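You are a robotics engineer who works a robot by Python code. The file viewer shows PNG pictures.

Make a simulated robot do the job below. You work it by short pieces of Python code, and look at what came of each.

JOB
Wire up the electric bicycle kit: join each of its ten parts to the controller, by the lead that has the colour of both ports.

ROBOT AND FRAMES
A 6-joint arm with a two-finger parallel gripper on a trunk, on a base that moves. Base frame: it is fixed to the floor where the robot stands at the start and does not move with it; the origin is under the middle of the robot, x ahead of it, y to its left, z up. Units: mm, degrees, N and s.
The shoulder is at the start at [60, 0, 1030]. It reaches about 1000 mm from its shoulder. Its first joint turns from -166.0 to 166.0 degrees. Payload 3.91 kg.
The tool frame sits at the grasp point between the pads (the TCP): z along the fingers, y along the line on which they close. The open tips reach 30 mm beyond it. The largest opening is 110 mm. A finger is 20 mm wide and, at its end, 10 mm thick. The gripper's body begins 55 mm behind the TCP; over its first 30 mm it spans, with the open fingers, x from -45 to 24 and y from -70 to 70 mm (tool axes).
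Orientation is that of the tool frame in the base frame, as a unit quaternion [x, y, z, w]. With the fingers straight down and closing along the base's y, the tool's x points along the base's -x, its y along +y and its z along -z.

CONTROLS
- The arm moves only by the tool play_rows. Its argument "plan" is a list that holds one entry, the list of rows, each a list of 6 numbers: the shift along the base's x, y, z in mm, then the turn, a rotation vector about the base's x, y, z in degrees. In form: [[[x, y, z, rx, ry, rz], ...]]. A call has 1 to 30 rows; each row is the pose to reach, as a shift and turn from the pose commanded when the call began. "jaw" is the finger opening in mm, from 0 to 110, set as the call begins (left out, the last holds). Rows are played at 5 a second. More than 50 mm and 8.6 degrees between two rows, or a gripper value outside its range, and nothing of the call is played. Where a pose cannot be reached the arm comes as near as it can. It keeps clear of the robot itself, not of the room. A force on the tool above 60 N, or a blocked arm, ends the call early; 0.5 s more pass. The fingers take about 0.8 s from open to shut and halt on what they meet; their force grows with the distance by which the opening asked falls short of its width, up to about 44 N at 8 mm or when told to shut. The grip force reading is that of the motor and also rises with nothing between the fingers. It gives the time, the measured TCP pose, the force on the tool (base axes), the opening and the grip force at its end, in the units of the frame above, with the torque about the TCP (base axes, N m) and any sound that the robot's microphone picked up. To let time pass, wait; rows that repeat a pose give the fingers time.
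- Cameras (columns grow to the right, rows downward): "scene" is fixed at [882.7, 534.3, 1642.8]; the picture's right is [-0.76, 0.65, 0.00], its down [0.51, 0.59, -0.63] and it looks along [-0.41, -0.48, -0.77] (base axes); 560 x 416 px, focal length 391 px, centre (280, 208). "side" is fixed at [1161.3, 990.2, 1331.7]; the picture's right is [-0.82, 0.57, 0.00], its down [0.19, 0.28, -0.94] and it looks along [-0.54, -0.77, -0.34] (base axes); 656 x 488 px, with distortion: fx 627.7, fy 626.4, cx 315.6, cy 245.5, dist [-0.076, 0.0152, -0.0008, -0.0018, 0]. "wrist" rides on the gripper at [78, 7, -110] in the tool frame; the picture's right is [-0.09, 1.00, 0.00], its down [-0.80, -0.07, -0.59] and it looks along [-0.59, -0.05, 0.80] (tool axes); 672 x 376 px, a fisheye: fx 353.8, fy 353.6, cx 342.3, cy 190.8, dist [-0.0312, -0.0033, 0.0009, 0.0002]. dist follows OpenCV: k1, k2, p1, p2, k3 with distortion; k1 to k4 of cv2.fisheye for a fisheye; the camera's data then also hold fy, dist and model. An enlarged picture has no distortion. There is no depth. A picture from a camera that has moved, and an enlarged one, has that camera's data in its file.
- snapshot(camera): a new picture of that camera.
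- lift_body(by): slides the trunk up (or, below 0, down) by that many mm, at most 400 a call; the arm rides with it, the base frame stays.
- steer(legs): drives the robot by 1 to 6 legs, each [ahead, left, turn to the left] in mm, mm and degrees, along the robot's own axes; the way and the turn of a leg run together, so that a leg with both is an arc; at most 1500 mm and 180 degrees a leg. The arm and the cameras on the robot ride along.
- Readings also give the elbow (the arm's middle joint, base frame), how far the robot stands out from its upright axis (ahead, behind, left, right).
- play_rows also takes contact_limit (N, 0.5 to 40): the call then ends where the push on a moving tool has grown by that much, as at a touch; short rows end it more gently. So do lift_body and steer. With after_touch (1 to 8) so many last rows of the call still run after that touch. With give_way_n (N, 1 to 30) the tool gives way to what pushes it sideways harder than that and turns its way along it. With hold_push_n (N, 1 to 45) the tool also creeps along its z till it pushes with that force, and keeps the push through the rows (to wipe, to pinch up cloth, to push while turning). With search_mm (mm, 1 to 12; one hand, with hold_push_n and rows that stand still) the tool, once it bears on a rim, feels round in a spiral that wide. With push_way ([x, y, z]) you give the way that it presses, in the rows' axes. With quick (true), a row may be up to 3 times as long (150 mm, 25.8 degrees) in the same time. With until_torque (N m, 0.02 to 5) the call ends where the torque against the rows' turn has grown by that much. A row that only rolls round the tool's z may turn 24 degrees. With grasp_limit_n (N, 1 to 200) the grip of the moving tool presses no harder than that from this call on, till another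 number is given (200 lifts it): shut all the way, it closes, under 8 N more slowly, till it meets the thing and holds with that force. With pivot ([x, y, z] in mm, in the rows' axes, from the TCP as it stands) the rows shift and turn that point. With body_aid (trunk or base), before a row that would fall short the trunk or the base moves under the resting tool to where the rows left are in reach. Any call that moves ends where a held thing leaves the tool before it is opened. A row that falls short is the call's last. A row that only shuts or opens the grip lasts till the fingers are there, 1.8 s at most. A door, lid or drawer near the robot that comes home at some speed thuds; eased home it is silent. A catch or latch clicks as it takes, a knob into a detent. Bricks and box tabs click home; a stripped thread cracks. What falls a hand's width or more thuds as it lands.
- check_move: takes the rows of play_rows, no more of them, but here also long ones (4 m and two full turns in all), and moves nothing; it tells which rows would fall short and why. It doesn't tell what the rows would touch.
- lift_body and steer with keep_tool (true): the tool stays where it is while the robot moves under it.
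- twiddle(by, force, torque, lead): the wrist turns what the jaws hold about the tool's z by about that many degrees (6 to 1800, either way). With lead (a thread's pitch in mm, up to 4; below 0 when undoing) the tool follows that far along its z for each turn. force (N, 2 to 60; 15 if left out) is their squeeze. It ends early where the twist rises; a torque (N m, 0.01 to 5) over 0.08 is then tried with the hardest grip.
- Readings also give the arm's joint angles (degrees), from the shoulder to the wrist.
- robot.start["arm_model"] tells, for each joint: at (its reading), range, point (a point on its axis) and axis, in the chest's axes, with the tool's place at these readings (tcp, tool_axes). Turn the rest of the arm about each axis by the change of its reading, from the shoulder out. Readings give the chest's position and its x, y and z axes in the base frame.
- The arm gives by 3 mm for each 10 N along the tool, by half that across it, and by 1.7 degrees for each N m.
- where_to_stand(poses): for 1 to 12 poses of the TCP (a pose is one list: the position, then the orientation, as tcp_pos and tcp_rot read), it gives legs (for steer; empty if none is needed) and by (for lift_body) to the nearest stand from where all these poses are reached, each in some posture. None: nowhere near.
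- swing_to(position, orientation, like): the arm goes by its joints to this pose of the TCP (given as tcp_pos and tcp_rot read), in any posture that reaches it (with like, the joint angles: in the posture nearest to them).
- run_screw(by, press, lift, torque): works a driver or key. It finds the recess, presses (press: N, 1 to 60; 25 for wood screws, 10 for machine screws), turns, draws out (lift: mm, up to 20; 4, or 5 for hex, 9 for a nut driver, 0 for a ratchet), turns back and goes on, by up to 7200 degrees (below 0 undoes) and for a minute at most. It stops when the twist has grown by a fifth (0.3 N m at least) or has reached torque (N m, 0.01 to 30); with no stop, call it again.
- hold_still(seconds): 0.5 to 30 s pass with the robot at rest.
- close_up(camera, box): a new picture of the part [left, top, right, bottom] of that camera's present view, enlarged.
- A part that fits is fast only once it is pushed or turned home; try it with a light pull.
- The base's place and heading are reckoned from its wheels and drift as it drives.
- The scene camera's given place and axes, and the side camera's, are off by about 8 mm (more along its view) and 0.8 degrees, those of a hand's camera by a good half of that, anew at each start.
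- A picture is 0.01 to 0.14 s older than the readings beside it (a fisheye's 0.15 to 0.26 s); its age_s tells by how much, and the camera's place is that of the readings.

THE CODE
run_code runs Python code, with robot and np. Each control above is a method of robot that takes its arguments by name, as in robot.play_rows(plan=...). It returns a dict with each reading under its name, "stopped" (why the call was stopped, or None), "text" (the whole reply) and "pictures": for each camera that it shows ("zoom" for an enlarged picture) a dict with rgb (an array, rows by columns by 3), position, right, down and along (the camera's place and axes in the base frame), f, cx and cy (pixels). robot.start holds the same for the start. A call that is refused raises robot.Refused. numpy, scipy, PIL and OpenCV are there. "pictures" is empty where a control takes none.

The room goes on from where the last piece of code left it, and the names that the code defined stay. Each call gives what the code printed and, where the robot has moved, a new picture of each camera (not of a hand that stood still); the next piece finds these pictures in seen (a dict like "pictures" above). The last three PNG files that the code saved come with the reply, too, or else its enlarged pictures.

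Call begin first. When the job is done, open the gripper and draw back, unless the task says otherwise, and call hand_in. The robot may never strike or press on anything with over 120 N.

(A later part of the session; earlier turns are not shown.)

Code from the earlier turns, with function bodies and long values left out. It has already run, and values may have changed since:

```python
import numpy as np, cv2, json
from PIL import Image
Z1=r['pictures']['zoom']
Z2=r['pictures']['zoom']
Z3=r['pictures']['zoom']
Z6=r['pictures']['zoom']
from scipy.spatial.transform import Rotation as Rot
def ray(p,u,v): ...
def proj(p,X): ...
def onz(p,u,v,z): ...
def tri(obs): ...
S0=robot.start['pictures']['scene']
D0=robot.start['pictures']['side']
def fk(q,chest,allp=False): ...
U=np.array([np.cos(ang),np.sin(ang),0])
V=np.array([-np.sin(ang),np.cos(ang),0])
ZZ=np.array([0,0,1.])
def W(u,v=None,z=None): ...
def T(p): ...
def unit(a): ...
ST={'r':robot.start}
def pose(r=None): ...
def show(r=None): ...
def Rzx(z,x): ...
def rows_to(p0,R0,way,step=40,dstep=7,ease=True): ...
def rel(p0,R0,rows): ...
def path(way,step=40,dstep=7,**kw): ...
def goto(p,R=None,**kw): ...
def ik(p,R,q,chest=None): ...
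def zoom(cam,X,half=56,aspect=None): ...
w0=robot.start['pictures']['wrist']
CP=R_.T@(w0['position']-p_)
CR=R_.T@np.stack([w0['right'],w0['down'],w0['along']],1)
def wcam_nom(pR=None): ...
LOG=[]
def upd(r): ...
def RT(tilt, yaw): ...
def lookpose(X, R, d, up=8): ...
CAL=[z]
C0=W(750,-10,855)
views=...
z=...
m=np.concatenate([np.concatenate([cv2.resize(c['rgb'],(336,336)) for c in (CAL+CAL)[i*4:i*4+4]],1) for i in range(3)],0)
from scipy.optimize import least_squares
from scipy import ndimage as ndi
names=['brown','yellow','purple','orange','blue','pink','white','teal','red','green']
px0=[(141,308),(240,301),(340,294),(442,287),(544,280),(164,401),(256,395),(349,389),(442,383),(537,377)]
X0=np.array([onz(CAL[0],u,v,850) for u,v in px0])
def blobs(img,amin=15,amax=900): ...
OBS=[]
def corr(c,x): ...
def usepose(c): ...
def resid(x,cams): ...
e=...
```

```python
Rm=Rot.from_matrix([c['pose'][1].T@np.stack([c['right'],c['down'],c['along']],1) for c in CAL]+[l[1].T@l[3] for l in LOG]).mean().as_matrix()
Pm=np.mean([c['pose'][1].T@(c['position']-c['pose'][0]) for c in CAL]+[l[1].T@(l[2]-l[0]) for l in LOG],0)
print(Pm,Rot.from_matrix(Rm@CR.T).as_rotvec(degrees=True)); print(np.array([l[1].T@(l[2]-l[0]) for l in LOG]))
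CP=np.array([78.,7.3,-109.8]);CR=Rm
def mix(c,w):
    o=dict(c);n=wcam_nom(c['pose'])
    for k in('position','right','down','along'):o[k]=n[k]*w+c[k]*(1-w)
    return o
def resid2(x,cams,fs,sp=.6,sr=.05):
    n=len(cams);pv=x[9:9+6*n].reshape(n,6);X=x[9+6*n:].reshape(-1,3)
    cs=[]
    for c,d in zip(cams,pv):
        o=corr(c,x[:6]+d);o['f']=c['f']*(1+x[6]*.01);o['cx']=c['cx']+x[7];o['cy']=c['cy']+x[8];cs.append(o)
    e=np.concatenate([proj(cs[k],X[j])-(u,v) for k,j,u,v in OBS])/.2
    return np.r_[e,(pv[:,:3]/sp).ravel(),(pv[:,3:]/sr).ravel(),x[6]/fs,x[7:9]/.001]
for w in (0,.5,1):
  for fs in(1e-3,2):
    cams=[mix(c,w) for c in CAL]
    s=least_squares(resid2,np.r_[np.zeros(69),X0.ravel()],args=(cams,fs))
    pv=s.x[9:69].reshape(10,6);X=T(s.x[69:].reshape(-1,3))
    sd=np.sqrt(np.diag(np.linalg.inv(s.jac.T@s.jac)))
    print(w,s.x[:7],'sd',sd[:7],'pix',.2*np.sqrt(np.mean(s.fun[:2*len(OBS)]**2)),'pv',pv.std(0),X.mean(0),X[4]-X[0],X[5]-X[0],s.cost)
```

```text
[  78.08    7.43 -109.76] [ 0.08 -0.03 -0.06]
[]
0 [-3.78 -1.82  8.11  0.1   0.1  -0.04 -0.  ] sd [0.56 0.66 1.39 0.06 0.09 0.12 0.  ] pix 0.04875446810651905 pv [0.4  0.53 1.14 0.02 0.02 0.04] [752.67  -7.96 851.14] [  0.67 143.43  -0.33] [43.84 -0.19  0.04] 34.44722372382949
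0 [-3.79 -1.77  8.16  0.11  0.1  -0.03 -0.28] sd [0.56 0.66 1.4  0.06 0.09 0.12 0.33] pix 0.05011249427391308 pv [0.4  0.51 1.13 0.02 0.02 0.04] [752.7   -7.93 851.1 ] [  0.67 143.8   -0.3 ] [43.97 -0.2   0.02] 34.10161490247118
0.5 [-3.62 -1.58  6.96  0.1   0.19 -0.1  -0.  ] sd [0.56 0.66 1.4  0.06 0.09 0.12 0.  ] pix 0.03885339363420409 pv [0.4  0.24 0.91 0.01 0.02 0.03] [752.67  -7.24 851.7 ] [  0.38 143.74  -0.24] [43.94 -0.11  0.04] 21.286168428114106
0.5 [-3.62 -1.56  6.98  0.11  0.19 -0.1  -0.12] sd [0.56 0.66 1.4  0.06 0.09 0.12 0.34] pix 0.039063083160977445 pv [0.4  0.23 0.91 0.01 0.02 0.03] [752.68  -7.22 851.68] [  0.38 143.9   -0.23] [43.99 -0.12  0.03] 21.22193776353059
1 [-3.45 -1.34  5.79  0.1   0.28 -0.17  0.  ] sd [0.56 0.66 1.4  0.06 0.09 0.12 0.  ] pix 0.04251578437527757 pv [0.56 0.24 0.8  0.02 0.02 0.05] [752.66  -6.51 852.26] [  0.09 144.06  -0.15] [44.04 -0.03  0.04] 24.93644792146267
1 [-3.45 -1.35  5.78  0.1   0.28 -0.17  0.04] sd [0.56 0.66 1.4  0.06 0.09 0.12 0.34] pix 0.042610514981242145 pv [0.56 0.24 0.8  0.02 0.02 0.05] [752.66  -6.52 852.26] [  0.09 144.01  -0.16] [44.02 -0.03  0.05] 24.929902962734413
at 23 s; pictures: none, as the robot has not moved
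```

```python
HE=np.array([-3.6,-1.55,6.8,0.10,0.2,-0.11])
CC=np.array([752.7,-7.1,851.8]);yw=np.radians(-0.1)
CTL={}
for j,n in enumerate(names):
    du=-22 if j<5 else 22;dv=(j%5-2)*36
    CTL[n]=W(CC+[du*np.cos(yw)-dv*np.sin(yw),du*np.sin(yw)+dv*np.cos(yw),0])
XC=np.array([CTL[n] for n in names])
_n=corr(dict(position=CP,right=CR[:,0],down=CR[:,1],along=CR[:,2]),HE)
CPt=_n['position'];CRt=np.stack([_n['right'],_n['down'],_n['along']],1);print(CPt)
def setcam(c,p,R):
    A=R@CRt;c.update(position=p+R@CPt,right=A[:,0],down=A[:,1],along=A[:,2]);return c
def campose(c):
    A=np.stack([c['right'],c['down'],c['along']],1);R=Rot.from_matrix(A@CR.T).as_matrix();return c['position']-R@CP,R
def avgpose(L,w=None):
    return np.average([l[0] for l in L],0,w),Rot.from_matrix([l[1] for l in L]).mean(w).as_matrix()
def wz(X,half=60,pR=None):
    s=setcam(dict(w0),*(pR or pose()));u,v=proj(s,X)
    hv=half*376/672
    if not(5<u<667 and 5<v<371): return None
    u=min(max(u,half),672-half);v=min(max(v,hv),376-hv)
    z=robot.close_up(camera='wrist',box=[int(round(u-half)),int(round(v-hv)),int(round(u+half)),int(round(v+hv))])['pictures']['zoom']
    z['pose']=pose();z['cpose']=campose(z);z['est']=pR or avgpose([z['pose'],z['cpose']])
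    return setcam(z,*z['est'])
def pnp(c,X=None,verbose=False):
    X=XC if X is None else X
    b=blobs(c['rgb'],8,2500);pr=proj(c,X);best=None
    if len(b)==0: return None
    for j in range(len(X)):
        for bb in b:
            s=bb[:2]-pr[j]
            if np.linalg.norm(s)>c['f']*.02: continue
            d=np.linalg.norm((pr+s)[:,None]-b[None,:,:2],axis=2);sc=np.minimum(d.min(1),5).sum()
            if best is None or sc<best[0]: best=(sc,d)
    if best is None: return None
    d=best[1];J=[j for j in range(len(X)) if d[j].min()<4];P=np.array([b[d[j].argmin(),:2] for j in J])
    if len(J)<3: return None
    p,R=c['est']
    def f(x):
        o=setcam(dict(c),p+x[:3],Rot.from_rotvec(np.radians(x[3:])).as_matrix()@R)
        return np.r_[(proj(o,X[J])-P).ravel()/.1,x[:3]/1.,x[3:]/.1]
    s=least_squares(f,np.zeros(6),loss='soft_l1')
    if verbose: print('pnp',len(J),T(s.x[:3]),s.x[3:],'rms',.1*np.sqrt(np.mean(s.fun[:-6]**2)))
    return p+s.x[:3],Rot.from_rotvec(np.radians(s.x[3:])).as_matrix()@R
z=wz(W(CC),110);pe=pnp(z,verbose=True)
CMD={'p':pe[0],'R':pe[1]}
def cmd(): return CMD['p'].copy(),CMD['R'].copy()
def resync():
    s=robot.snapshot(camera='wrist')['pictures']['wrist'];CMD['p'],CMD['R']=avgpose([pose(),campose(s)])
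def play(rows,**kw):
    p0,R0=cmd()
    r=upd(robot.play_rows(plan=[rel(p0,R0,rows)],**kw))
    CMD['p'],CMD['R']=rows[-1][0].copy(),rows[-1][1].copy()
    if r['stopped']:
        print('STOPPED',r['stopped']);resync()
    elif np.linalg.norm(pose()[0]-CMD['p'])>4.5: print('OFF by',T(pose()[0]-CMD['p']))
    return r
def path(way,step=40,dstep=7,**kw):
    p0,R0=cmd();rows=rows_to(p0,R0,way,step,dstep)
    while rows:
        part,rows=rows[:30],rows[30:]
        r=play(part,**kw)
        if r['stopped']: return r
    return r
def goto(p,R=None,**kw):
    if R is None: R=cmd()[1]
    return path([(np.array(p,float),R)],**kw)
def dif(a,b): return np.r_[T(a[0]-b[0]),T(Rot.from_matrix(a[1]@b[1].T).as_rotvec(degrees=True))]
PART={n:W(x) for n,x in dict(yellow=(809,-355,865),orange=(715,-292,856),brown=(725,-200,846),teal=(850,-227,840),pink=(881,-125,848),green=(882,-23,840),white=(882,134,857),red=(874,244,875),blue=(713,177,838),purple=(744,276,841)).items()}
SV=[]
def survey(p,R):
    goto(p,R);upd(robot.hold_still(seconds=0.5))
    z=wz(W(CC),110);pe=pnp(z,verbose=True)
    if pe is None: print('no pnp');return
    print(' read',dif(z['pose'],pe),'\n cam ',dif(z['cpose'],pe),'\n cmd ',dif(cmd(),pe))
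    d={'pe':pe,'z':z,'cmd':cmd()}
    for n,X in PART.items(): d[n]=wz(X,56,pe)
    d['full']=setcam(robot.snapshot(camera='wrist')['pictures']['wrist'],*pe)
    SV.append(d)
survey(W(640,-230,1060),RT(8,0))
survey(W(700,-60,1080),RT(3,0))
survey(W(640,230,1060),RT(8,0))
survey(W(690,80,1060),RT(8,0))
survey(W(500,0,1100),RT(18,0))
Image.fromarray(np.concatenate([np.concatenate([SV[i]['full']['rgb'] for i in j],1) for j in ((0,1),(2,3))],0)).save('a.png')
```

```text
[  75.53    3.46 -103.41]
pnp 10 [ 0.58 -0.12  0.22] [0.09 0.01 0.06] rms 0.057277129889344
pnp 9 [ 0.62 -0.7   0.82] [-0.   -0.01 -0.  ] rms 0.037382083058739954
 read [-0.77  1.   -0.89 -0.    0.07  0.03] 
 cam  [-0.47  0.41 -0.75 -0.01 -0.04 -0.03] 
 cmd  [-1.66 -1.36  0.61  0.38  0.19 -0.34]
pnp 10 [ 0.84 -0.19  1.04] [ 0.09  0.02 -0.05] rms 0.02732896728915579
 read [-1.79  0.61 -1.64 -0.11 -0.07  0.04] 
 cam  [ 0.12 -0.24 -0.43 -0.04 -0.04  0.07] 
 cmd  [ 0.08 -1.64  0.66  0.08  0.35 -0.17]
pnp 9 [-0.58  0.23  1.04] [ 0.06  0.01 -0.  ] rms 0.033781633019108664
 read [ 0.56  0.36 -1.19 -0.07 -0.06  0.03] 
 cam  [ 0.61 -0.82 -0.9  -0.03  0.01 -0.03] 
 cmd  [-0.4  -2.27 -0.69  0.17  0.03 -0.02]
pnp 10 [-0.1  -0.79  0.65] [0.14 0.04 0.07] rms 0.04655198520340789
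 read [-0.12  2.02 -0.6  -0.12 -0.06 -0.1 ] 
 cam  [ 0.31 -0.45 -0.7  -0.11 -0.11 -0.05] 
 cmd  [-0.57 -1.41  1.1   0.11  0.04 -0.02]
pnp 10 [ 0.16 -0.5   0.34] [0.05 0.02 0.01] rms 0.045936176788643
 read [-0.51  0.54 -0.65 -0.    0.03  0.03] 
 cam  [ 0.18  0.46 -0.03 -0.07 -0.11 -0.05] 
 cmd  [-0.62 -0.37 -0.35  0.27  0.1  -0.12]
at 34 s; pictures: scene, wrist, side, a.png
```

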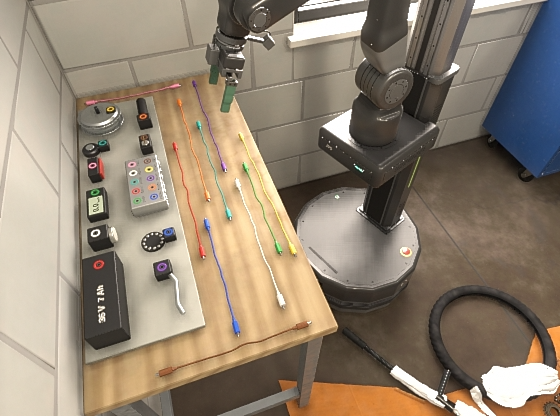

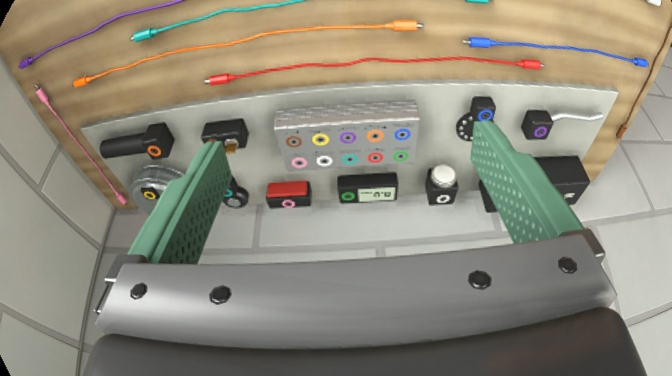

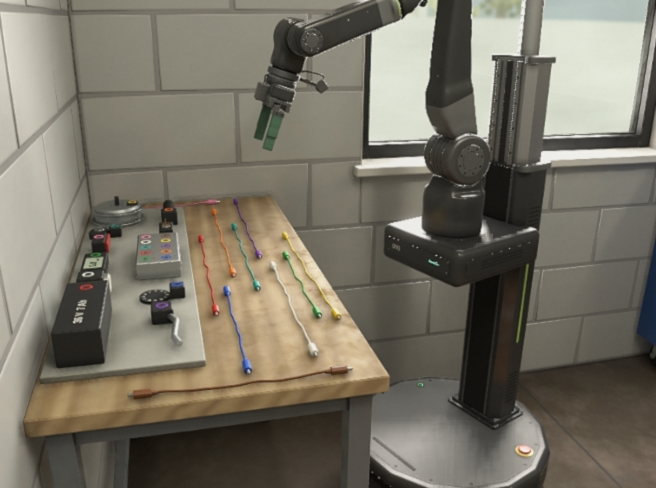

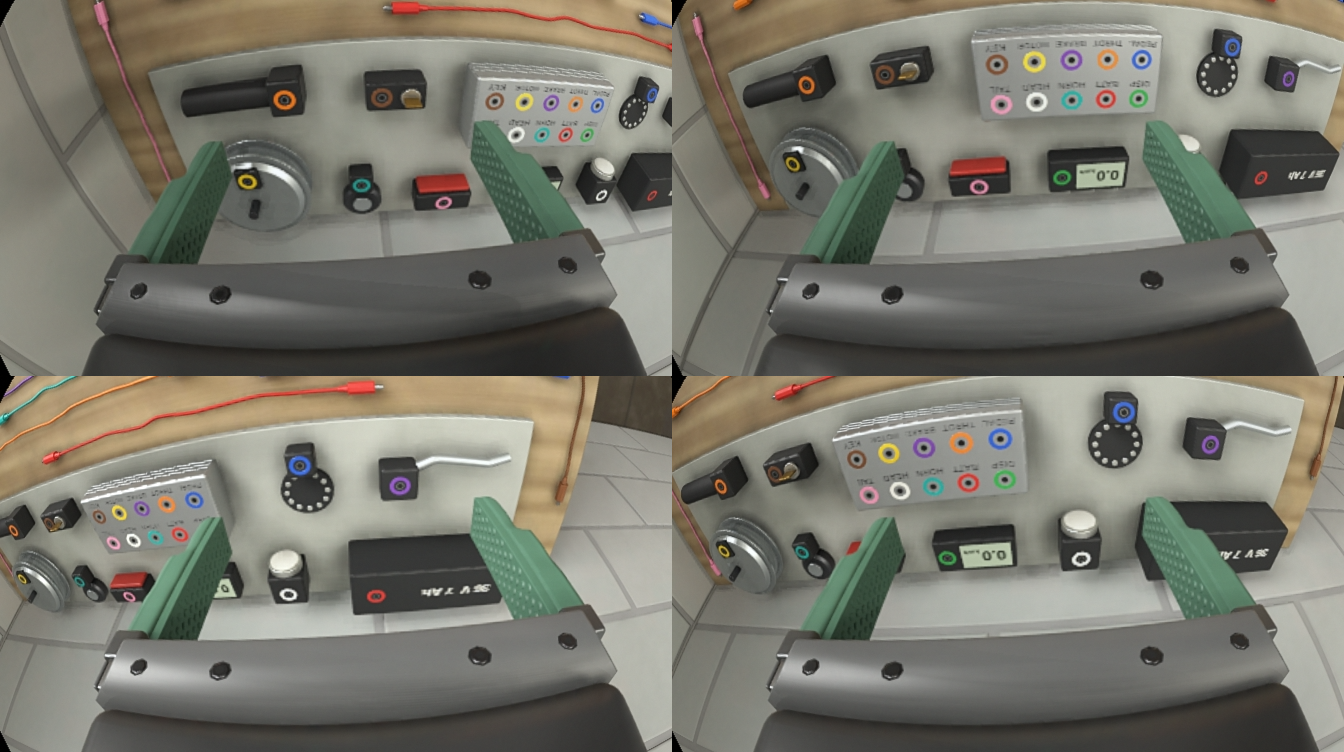

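```python
def rect(c,X,half=20,res=.2,e1=None,e2=None):
    e1=-V if e1 is None else e1;e2=-U if e2 is None else e2
    hx,hy=(half,half) if np.isscalar(half) else half
    gx,gy=np.meshgrid(np.arange(-hx,hx,res)+res/2,np.arange(-hy,hy,res)+res/2)
    P=X+gx[...,None]*e1+gy[...,None]*e2
    uv=proj(c,P.reshape(-1,3)).reshape(*gx.shape,2).astype(np.float32)
    return cv2.remap(c['rgb'],uv[...,0],uv[...,1],cv2.INTER_LINEAR),gx,gy
def ring(c,X,n):
    im,gx,gy=rect(c,X,25,.25);f=im.astype(float)
    ref=COL[n];a=f/ (np.linalg.norm(f,axis=2,keepdims=True)+1e-6)
    cs=np.degrees(np.arccos(np.clip(a@unit(ref),-1,1)));br=np.linalg.norm(f,axis=2)/np.linalg.norm(ref)
    m=(cs<(10 if n!='white' else 6))&(br>(.65 if n!='white' else .85))
    yy,xx=np.mgrid[-48:49,-48:49]*.25;rr=np.hypot(xx,yy);k=((rr>7)&(rr<10.5))*1.;k/=k.sum();k2=(rr<5)*1.;k-=k2/k2.sum()*.5
    sc=cv2.filter2D(m.astype(np.float32),-1,k,borderType=cv2.BORDER_CONSTANT);i,j=np.unravel_index(sc.argmax(),sc.shape)
    if sc.max()<.8: return None,im
    d=np.hypot(gx-gx[i,j],gy-gy[i,j]);mm=ndi.binary_fill_holes(m&(d<12.5))
    cx,cy=gx[mm].mean(),gy[mm].mean();rad=np.sqrt(mm.sum()/np.pi)*.25
    if not 10<rad<11.7: return None,im
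    im=im.copy();cv2.circle(im,(int((cx+25)*4),int((cy+25)*4)),3,(255,255,0),-1)
    return (proj(c,X-cx*V-cy*U),rad),im
COL={}
for n in names:
    im,gx,gy=rect(SV[1]['z'],CTL[n]);d=np.hypot(gx,gy);COL[n]=np.median(im[(d>7.5)&(d<10)],0)
print(COL)
ims=[];POBS=[]
for n in names:
    for it in range(2):
        ob=[];row=[]
        for k,d in enumerate(SV):
            if d[n] is None: row.append(np.zeros((200,200,3),np.uint8));continue
            o,im=ring(d[n],PART[n],n);row.append(im)
            if o: ob.append((d[n],*o[0],o[1],k))
        if len(ob)>1:
            X,e=tri([o[:3] for o in ob]);PART[n]=X
    print(n,T(PART[n]),e,np.array([o[3] for o in ob]));ims.append(np.concatenate(row,0));POBS+=[(n,)+o for o in ob]
Image.fromarray(np.concatenate(ims,1)).resize((1500,750)).save('a.png')
```

```text
{'brown': array([104.,  66.,  42.]), 'yellow': array([207., 180.,  32.]), 'purple': array([111.,  67., 150.]), 'orange': array([212., 121.,  46.]), 'blue': array([ 55.,  92., 182.]), 'pink': array([202., 125., 149.]), 'white': array([201., 200., 188.]), 'teal': array([ 36., 147., 137.]), 'red': array([183.,  51.,  45.]), 'green': array([ 56., 147.,  70.])}
brown [ 728.79 -196.99  843.6 ] [0.15 0.32 0.48 0.03] [10.8  10.73 11.35 11.02]
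yellow [ 813.25 -352.29  861.63] [0.22 0.08 0.1  0.11 0.19] [10.77 10.69 10.73 10.74 10.71]
purple [744.32 283.11 841.62] [0.12 0.16 0.02 0.12] [11.08 10.83 10.95 10.97]
orange [ 718.22 -292.    851.75] [0.16 0.05 0.04 0.08 0.1 ] [10.78 10.72 10.77 10.74 10.68]
blue [714.1  183.13 837.74] [0.06 0.02 0.12 0.02 0.13] [10.95 10.86 10.76 10.79 10.73]
pink [ 883.73 -117.21  847.69] [0.18 0.01 0.06 0.12] [10.83 10.76 10.83 10.8 ]
white [883.1  142.78 857.7 ] [0.05 0.02 0.02 0.01] [10.73 10.67 10.71 10.63]
teal [ 853.39 -222.21  837.74] [0.22 0.14 0.09] [10.73 10.79 10.76]
red [874.41 252.86 876.63] [0.06 0.1  0.07] [10.69 10.86 10.83]
green [884.04 -16.27 839.43] [0.09 0.04 0.09] [10.79 10.85 10.91]
at 34 s; pictures: a.png
```

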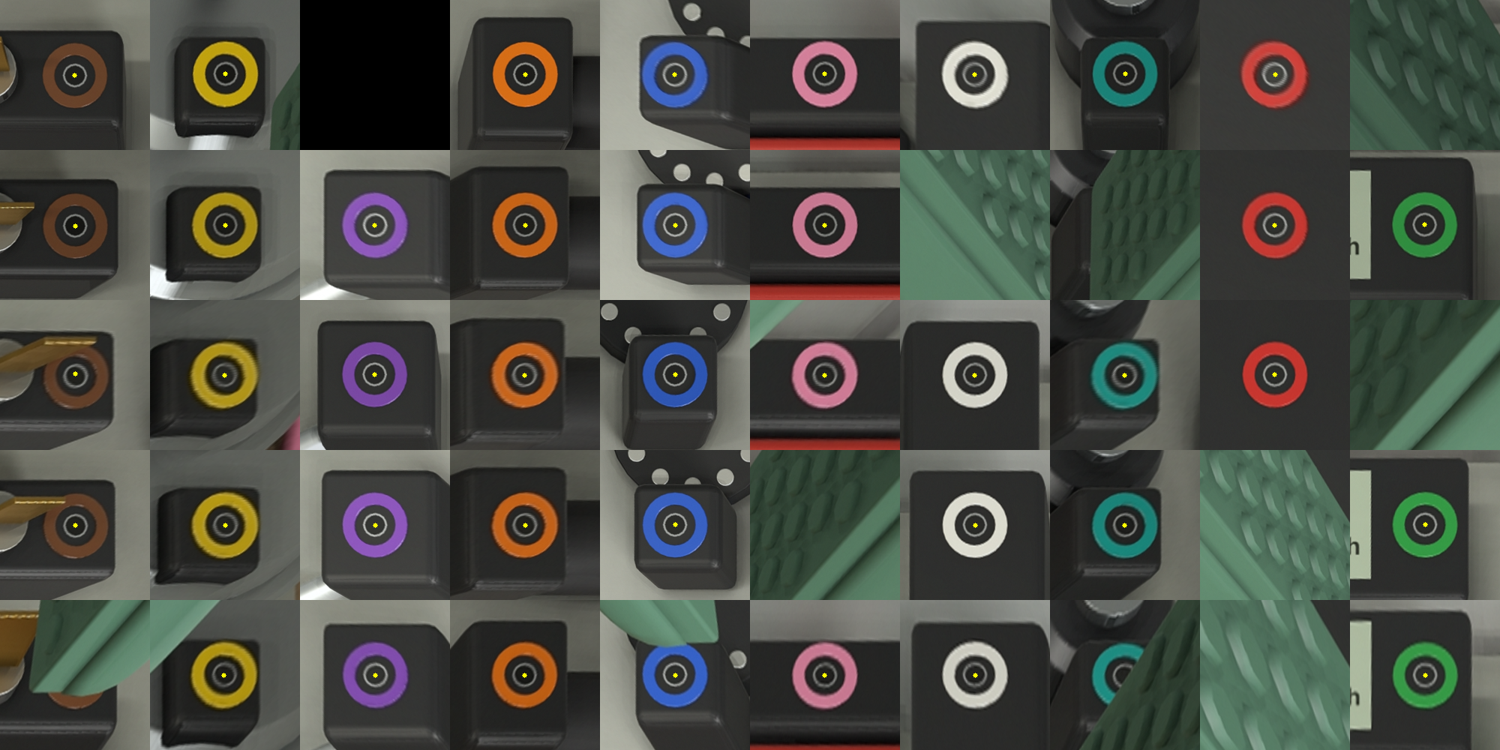

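```python
def look(p=None,R=None):
    if p is not None: goto(p,R)
    s=robot.snapshot(camera='wrist')['pictures']['wrist']
    e=avgpose([pose(),campose(s),cmd()],[1,3,.7]);ST['est']=e
    return setcam(s,*e)
def est(): return ST['est']
LV=[]
for u,v,zz in [(540,-330,1060),(520,-100,1060),(520,130,1060),(540,370,1060)]:
    goto(W(u,v,zz),RT(-15,0));upd(robot.hold_still(seconds=0.5));s=look();show()
    zs=[]
    for box in ([120,0,350,260],[225,0,470,260],[350,0,580,260]):
        z=robot.close_up(camera='wrist',box=box)['pictures']['zoom'];zs.append(setcam(z,*est()))
    LV.append((s,zs,est()))
def ortho(c,u0,u1,v0,v1,z,res=1):
    im,_,_=rect(c,W((u0+u1)/2,(v0+v1)/2,z),((v1-v0)/2,(u1-u0)/2),res);return im
Image.fromarray(np.concatenate([ortho(l[0],380,800,-560,560,800,1.4) for l in LV],0)).save('a.png')
Image.fromarray(np.concatenate([cv2.resize(z['rgb'],(500,500)) for z in LV[2][1]],1)).save('b.png')
```

```text
t 36.9 uvz [ 540.11 -328.95 1059.3 ] z [-0.26 -0.   -0.97] x [-0.97 -0.    0.26] F [0.23 0.52 0.4 ] gap 109.7 0.1 q [48.5, 47.9, 0.0, 50.8, -7.0, 94.3, -27.3] stop None
t 39.0 uvz [ 520.63  -98.71 1060.  ] z [-0.26 -0.   -0.97] x [-0.97 -0.01  0.26] F [-0.29  0.21 -1.1 ] gap 109.7 0.0 q [27.1, 33.9, 0.0, 74.1, -1.8, 86.8, -6.0] stop None
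t 41.2 uvz [ 521.6   131.63 1058.3 ] z [-0.26 -0.   -0.97] x [-0.97 -0.01  0.26] F [-0.93 -0.36  0.2 ] gap 109.7 0.1 q [2.1, 33.6, 0.0, 73.5, 4.6, 87.1, 17.9] stop None
t 44.1 uvz [ 541.12  370.56 1058.5 ] z [-0.26 -0.   -0.97] x [-0.97 -0.01  0.26] F [-0.73  0.79 -0.2 ] gap 109.7 0.1 q [-17.6, 47.6, 0.0, 48.4, 9.1, 95.6, 38.4] stop None
at 44 s; pictures: scene, wrist, side, a.png, b.png
```

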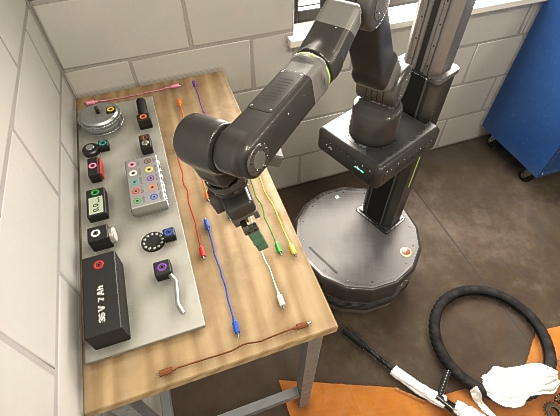

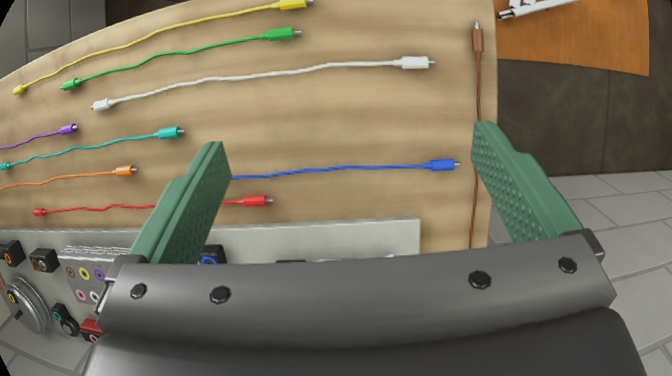

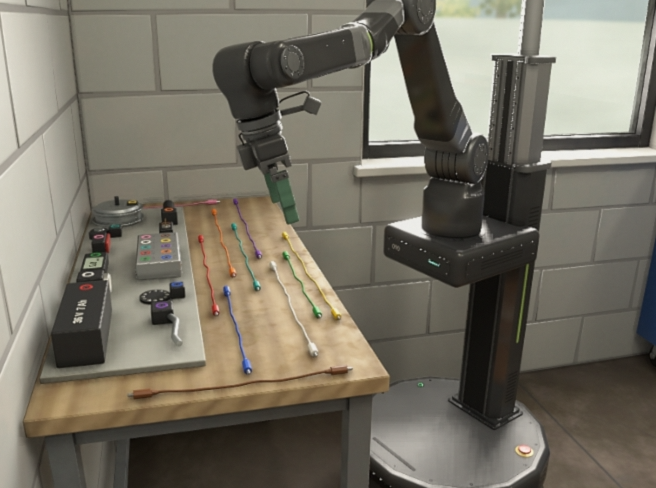

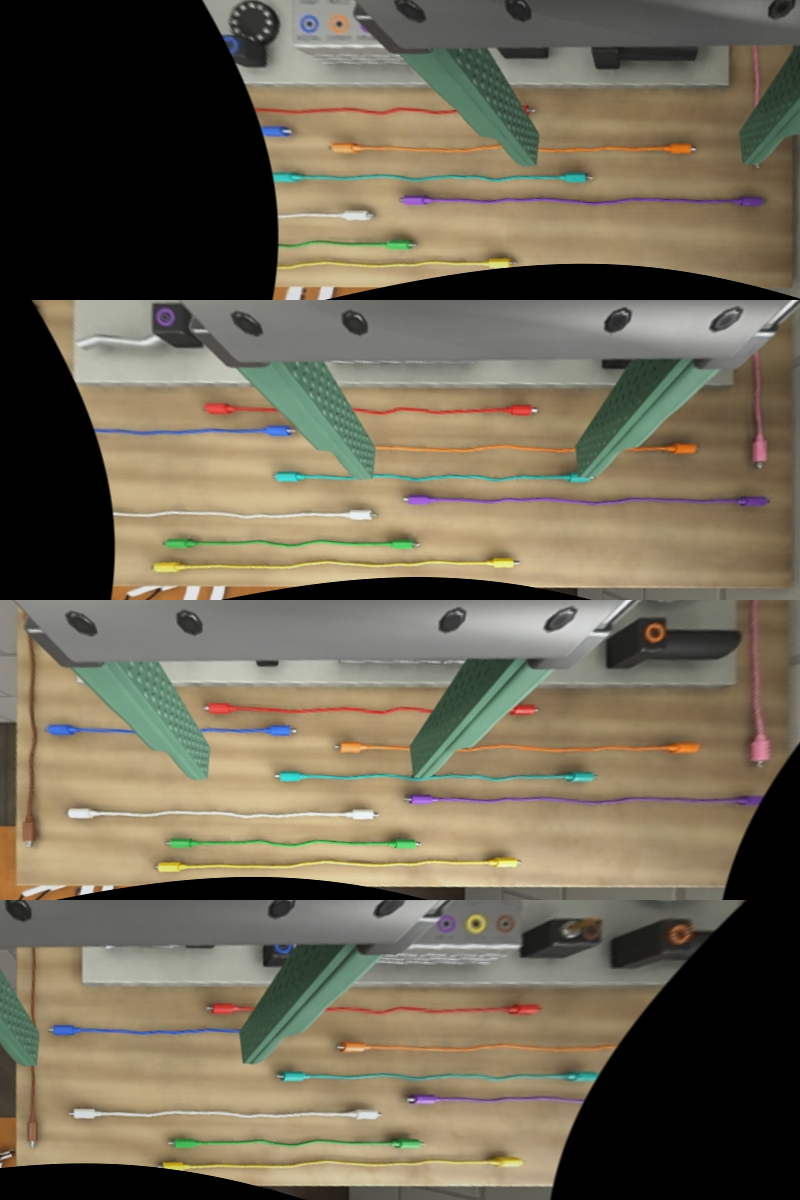

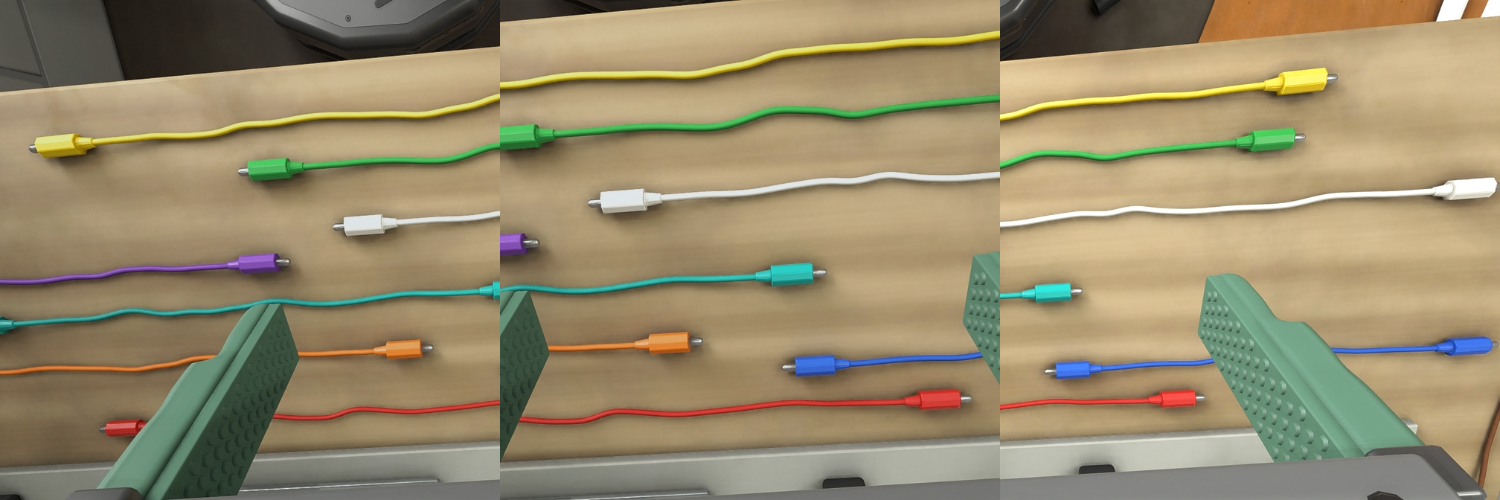

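```python
sc_obs=[(Z3,CTL['pink'],186,127),(Z3,CTL['brown'],267,109),(Z3,CTL['green'],214,316),(Z3,CTL['blue'],301,294),(Z1,PART['yellow'],185,125),(Z1,PART['orange'],289,149),(Z1,PART['brown'],293,216),(Z1,PART['teal'],161,233),(Z1,PART['pink'],128,305),(Z1,PART['green'],136,391),(Z2,PART['white'],154,99),(Z2,PART['red'],161,172),(Z2,PART['blue'],322,97),(Z2,PART['purple'],307,178)]
sd_obs=[(Z6,CTL['pink'],318,185),(Z6,CTL['brown'],382,180),(Z6,CTL['green'],315,256),(Z6,CTL['blue'],385,250),(Z6,PART['yellow'],273,72),(Z6,PART['orange'],392,96),(Z6,PART['brown'],382,142),(Z6,PART['teal'],216,150),(Z6,PART['pink'],164,184),(Z6,PART['green'],153,243),(Z6,PART['white'],128,306),(Z6,PART['red'],121,348),(Z6,PART['blue'],419,337),(Z6,PART['purple'],368,405)]
FX={}
for nm,ob in(('scene',sc_obs),('side',sd_obs)):
    f=lambda x:np.r_[np.concatenate([proj(corr(c,x),X)-(u,v) for c,X,u,v in ob])/.7,x[:3]/10,x[3:]/1]
    s=least_squares(f,np.zeros(6));FX[nm]=s.x;print(nm,s.x,np.abs(s.fun[:-6]).mean()*.7)
def fz(cam,X,half=60):
    s=corr(robot.start['pictures'][cam],FX[cam]);u,v=proj(s,X)
    Wd,H={'scene':(560,416),'side':(656,488)}[cam];hv=half*H/Wd
    u=min(max(u,half),Wd-half);v=min(max(v,hv),H-hv)
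    return corr(robot.close_up(camera=cam,box=[int(round(u-half)),int(round(v-hv)),int(round(u+half)),int(round(v+hv))])['pictures']['zoom'],FX[cam])
def save(n,*ims,h=None):
    ims=[i['rgb'] if isinstance(i,dict) else i for i in ims];h=h or max(i.shape[0] for i in ims)
    Image.fromarray(np.concatenate([cv2.resize(i,(int(i.shape[1]*h/i.shape[0]),h),interpolation=cv2.INTER_CUBIC) if i.shape[0]!=h else i for i in ims],1)).save(n+'.png')
def grid(c,X,half=(40,20),res=.1,e1=None,e2=None,step=10):
    im,gx,gy=rect(c,X,half,res,e1,e2);im=im.copy()
    hx,hy=(half,half) if np.isscalar(half) else half
    for a in np.arange(-(hx//step)*step,hx+1,step):
        for b in np.arange(-(hy//step)*step,hy+1,step):
            cv2.drawMarker(im,(int((a+hx)/res),int((b+hy)/res)),(0,0,0) if (a or b) else (255,0,255),cv2.MARKER_CROSS,7,1)
    return im
goto(W(560,170,900),RT(-30,0));upd(robot.hold_still(seconds=0.5));look();show()
A1=wz(W(552,150,800),56,est());A2=wz(W(617,170,800),56,est())
save('a',A1,A2)
save('b',np.concatenate([grid(c,W(552,150,800)) for c in (A1,LV[2][1][1],LV[1][1][2])],0))
```

```text
scene [-0.17  0.51 -7.49 -0.31 -0.43 -0.27] 0.2619411488947187
side [ 4.6   1.53  5.2  -0.14  0.09 -0.28] 0.34106504713408936
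t 46.5 uvz [560.26 170.22 898.  ] z [-0.5  -0.   -0.87] x [-0.87 -0.    0.5 ] F [ 0.07 -0.19  0.1 ] gap 109.7 0.1 q [1.5, 57.0, 0.0, 62.1, 9.5, 89.2, 16.9] stop None
at 46 s; pictures: scene, wrist, side, a.png, b.png
```

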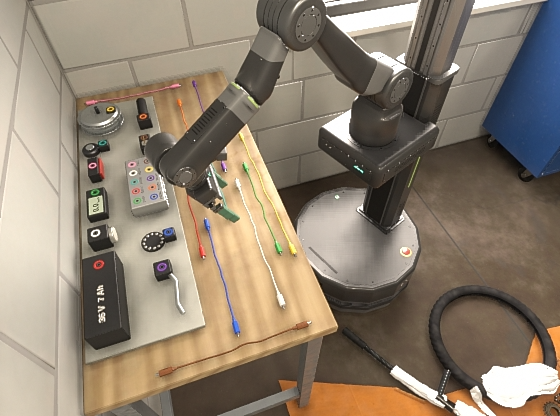

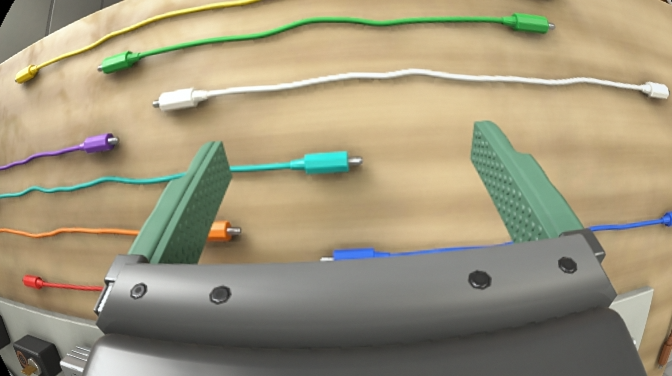

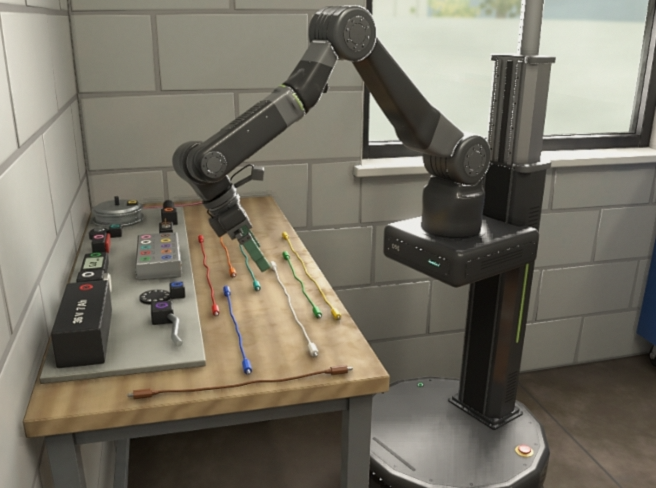

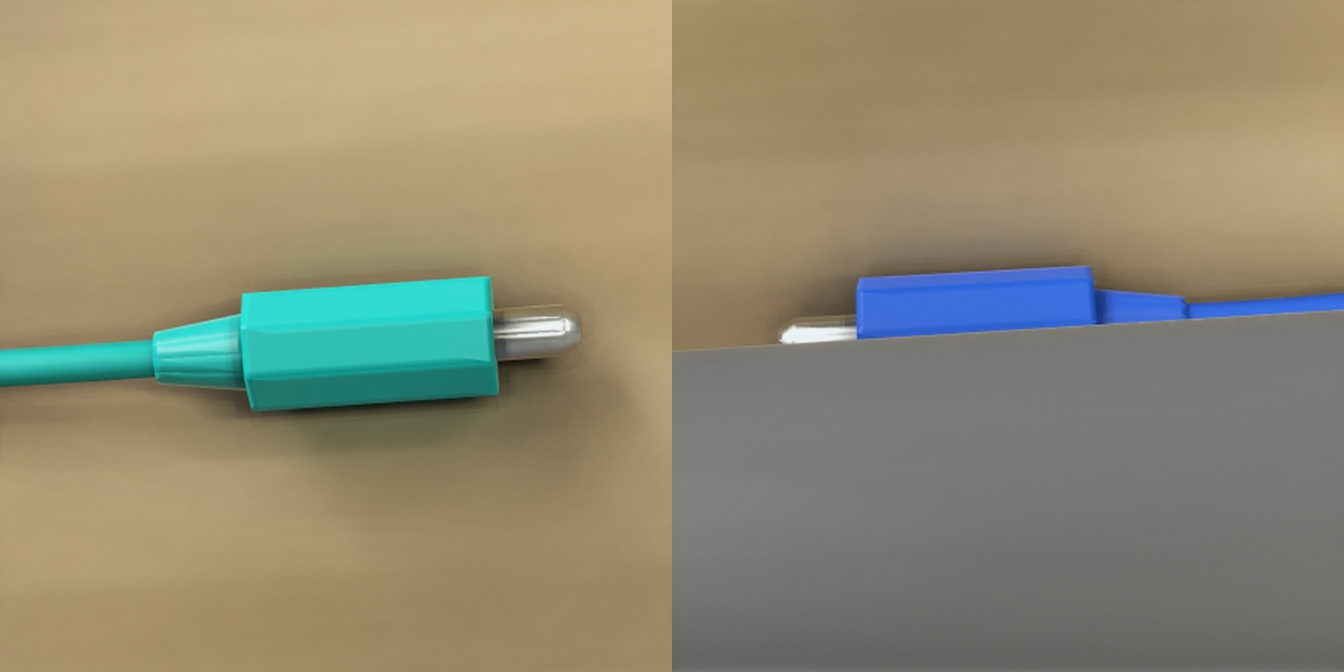

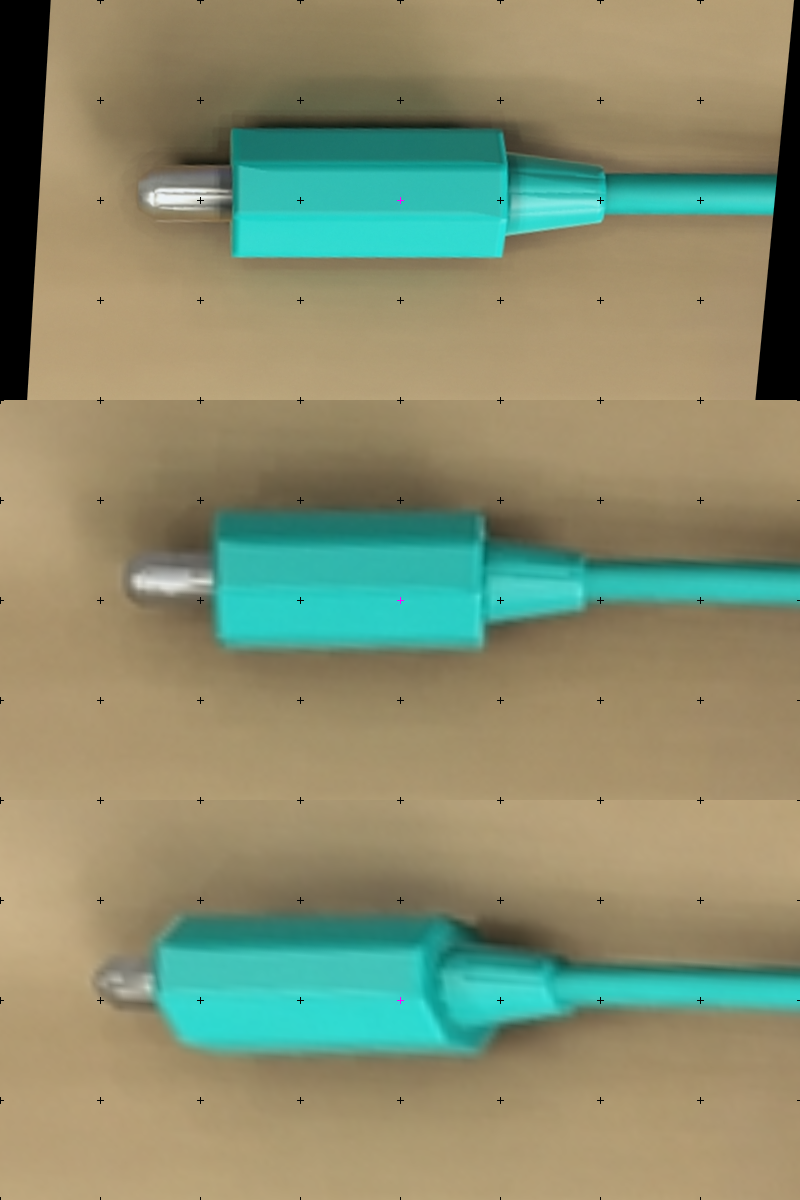

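```python
cs=(A1,LV[2][1][1],LV[1][1][2])
def g2p(c,X,px,py,half=(40,20),res=.1): return (c,*proj(c,X-(px*res-half[0])*V-(py*res-half[1])*U))
Xc=W(552,150,800)
for nm,pts in dict(tip=[(138,193),(125,179),(92,180)],tail=[(606,194),(584,183),(563,185)],topfront=[(233,191),(216,166),(158,160)],topback=[(506,188),(485,165),(420,160)]).items():
    X,e=tri([g2p(c,Xc,*p) for c,p in zip(cs,pts)]);print(nm,T(X),e)
# present the hand side-on to the side camera
sd=corr(D0,FX['side']);P=W(520,330,1000);d=unit((P-sd['position'])*[1,1,0]);print(T(sd['position']),T(d))
R=Rzx(-ZZ,np.cross(ZZ,d)*np.sign(np.cross(ZZ,d)@-U))
goto(W(560,170,980));goto(P,R,jaw=20);upd(robot.hold_still(seconds=0.5));look();show()
p,R=est();H1=fz('side',p+R@[0,0,-100],110)
im=grid(H1,p+R@[0,0,-120],(130,160),.33,R[:,0],R[:,2],20)
save('a',im)
```

```text
tip [552.67 176.4  806.2 ] [0.34 0.41 0.12]
tail [552.53 130.92 805.  ] [0.55 0.73 0.22]
topfront [553.2  167.12 810.22] [0.65 0.36 0.65]
topback [553.23 141.09 810.9 ] [0.4  0.22 0.46]
[ 719.12 1339.98 1328.5 ] [-0.19 -0.98  0.  ]
t 49.3 uvz [520.88 330.1  998.3 ] z [-0. -0. -1.] x [-0.98  0.19  0.  ] F [0.62 0.35 0.3 ] gap 20.3 0.1 q [-19.1, 40.2, 0.0, 72.5, -0.1, 67.2, 51.4] stop None
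at 49 s; pictures: scene, wrist, side, a.png
```

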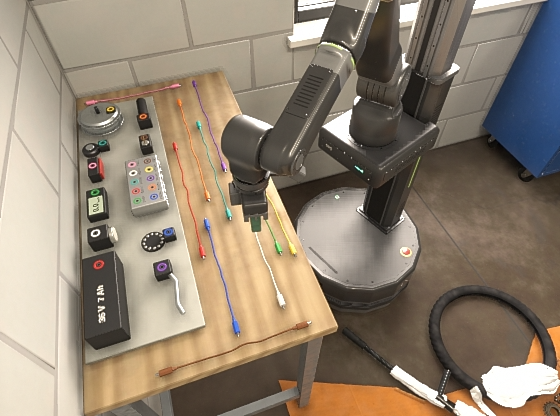

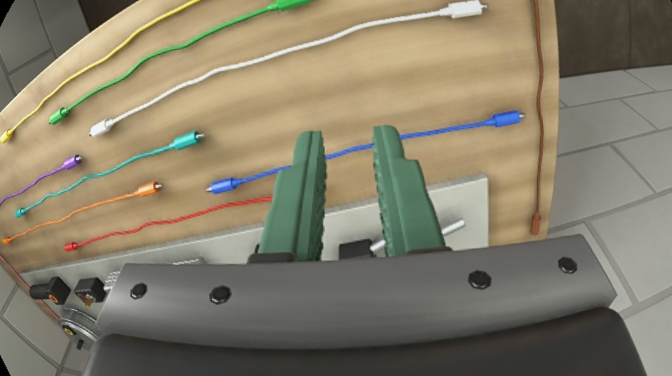

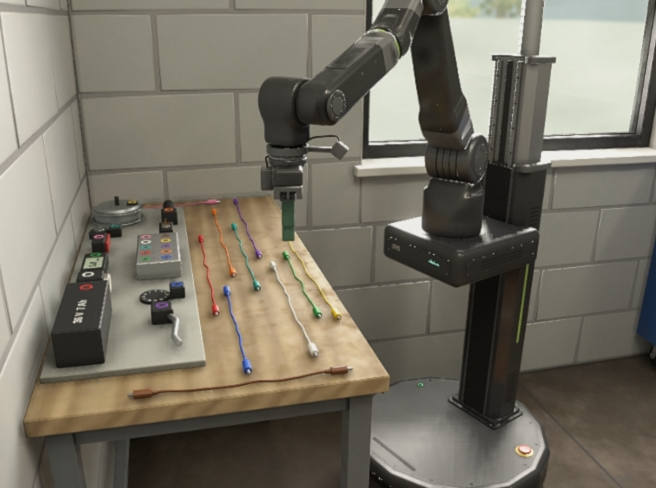

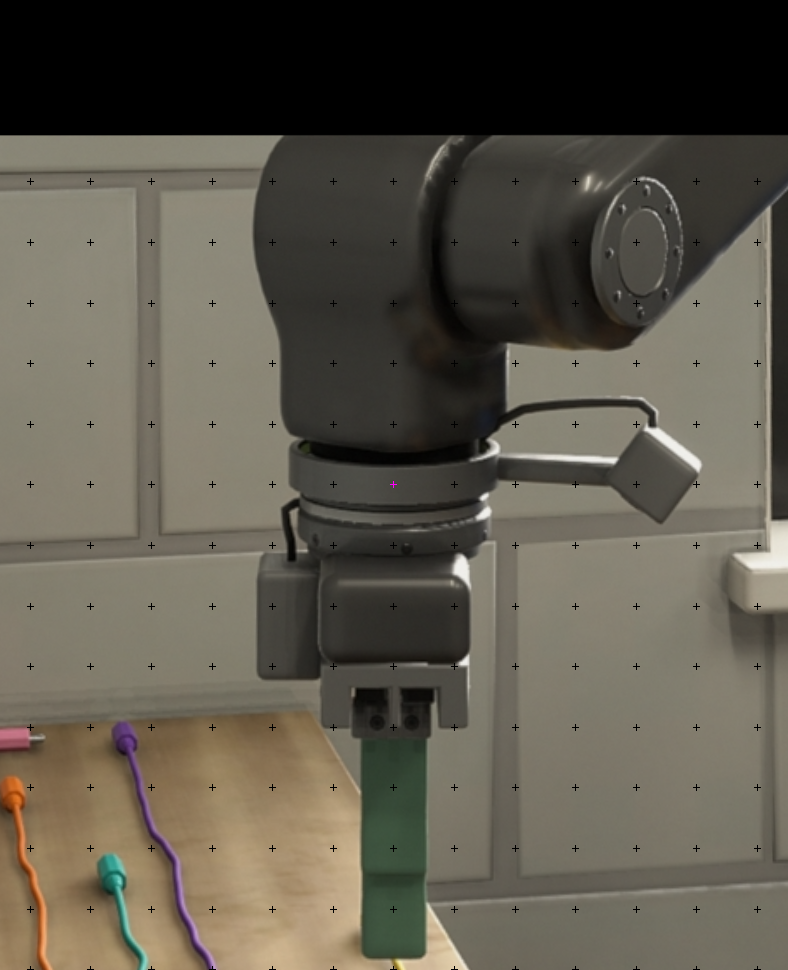

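```python
S0c=corr(S0,FX['scene']);D0c=corr(D0,FX['side']);Z1c=corr(Z1,FX['scene']);Z2c=corr(Z2,FX['scene']);Z3c=corr(Z3,FX['scene']);Z6c=corr(Z6,FX['side'])
print('table far right',T(onz(Z1c,75,92,799.5)),T(onz(Z2c,127,410,799.5)),'left',T(onz(D0c,25,421,799.5)),T(onz(D0c,389,376,799.5)),T(onz(S0c,222,70,799.5)))
for n,a,b in [('axle',(Z1c,139,118),(Z6c,222,55)),('key',(Z1c,293,214),(Z6c,382,126)),('board',(Z1c,320,84),(Z6c,437,86)),('hornbtn',(Z1c,119,247),(Z6c,163,161)),('grip end',(Z1c,281,90),(Z6c,391,67))]:
    X,e=tri([a,b]);print(n,T(X),e)
save('a',np.concatenate([grid(SV[i]['full'],W(810,0,845),(480,160),.7,step=50) for i in (0,1,2)],0))
```

```text
table far right [ 941.48 -548.18  799.5 ] [940.55 445.26 799.5 ] left [940.34 538.15 799.5 ] [401.89 538.13 799.5 ] [ 398.55 -555.92  799.5 ]
axle [ 852.57 -353.91  878.45] [0.07 0.07]
key [ 726.68 -175.85  862.67] [0.76 0.76]
board [ 677.55 -453.22  811.9 ] [0.3 0.3]
hornbtn [ 893.63 -220.96  832.18] [0.2 0.2]
grip end [ 716.65 -404.98  845.48] [0.4 0.4]
at 49 s; pictures: a.png
```

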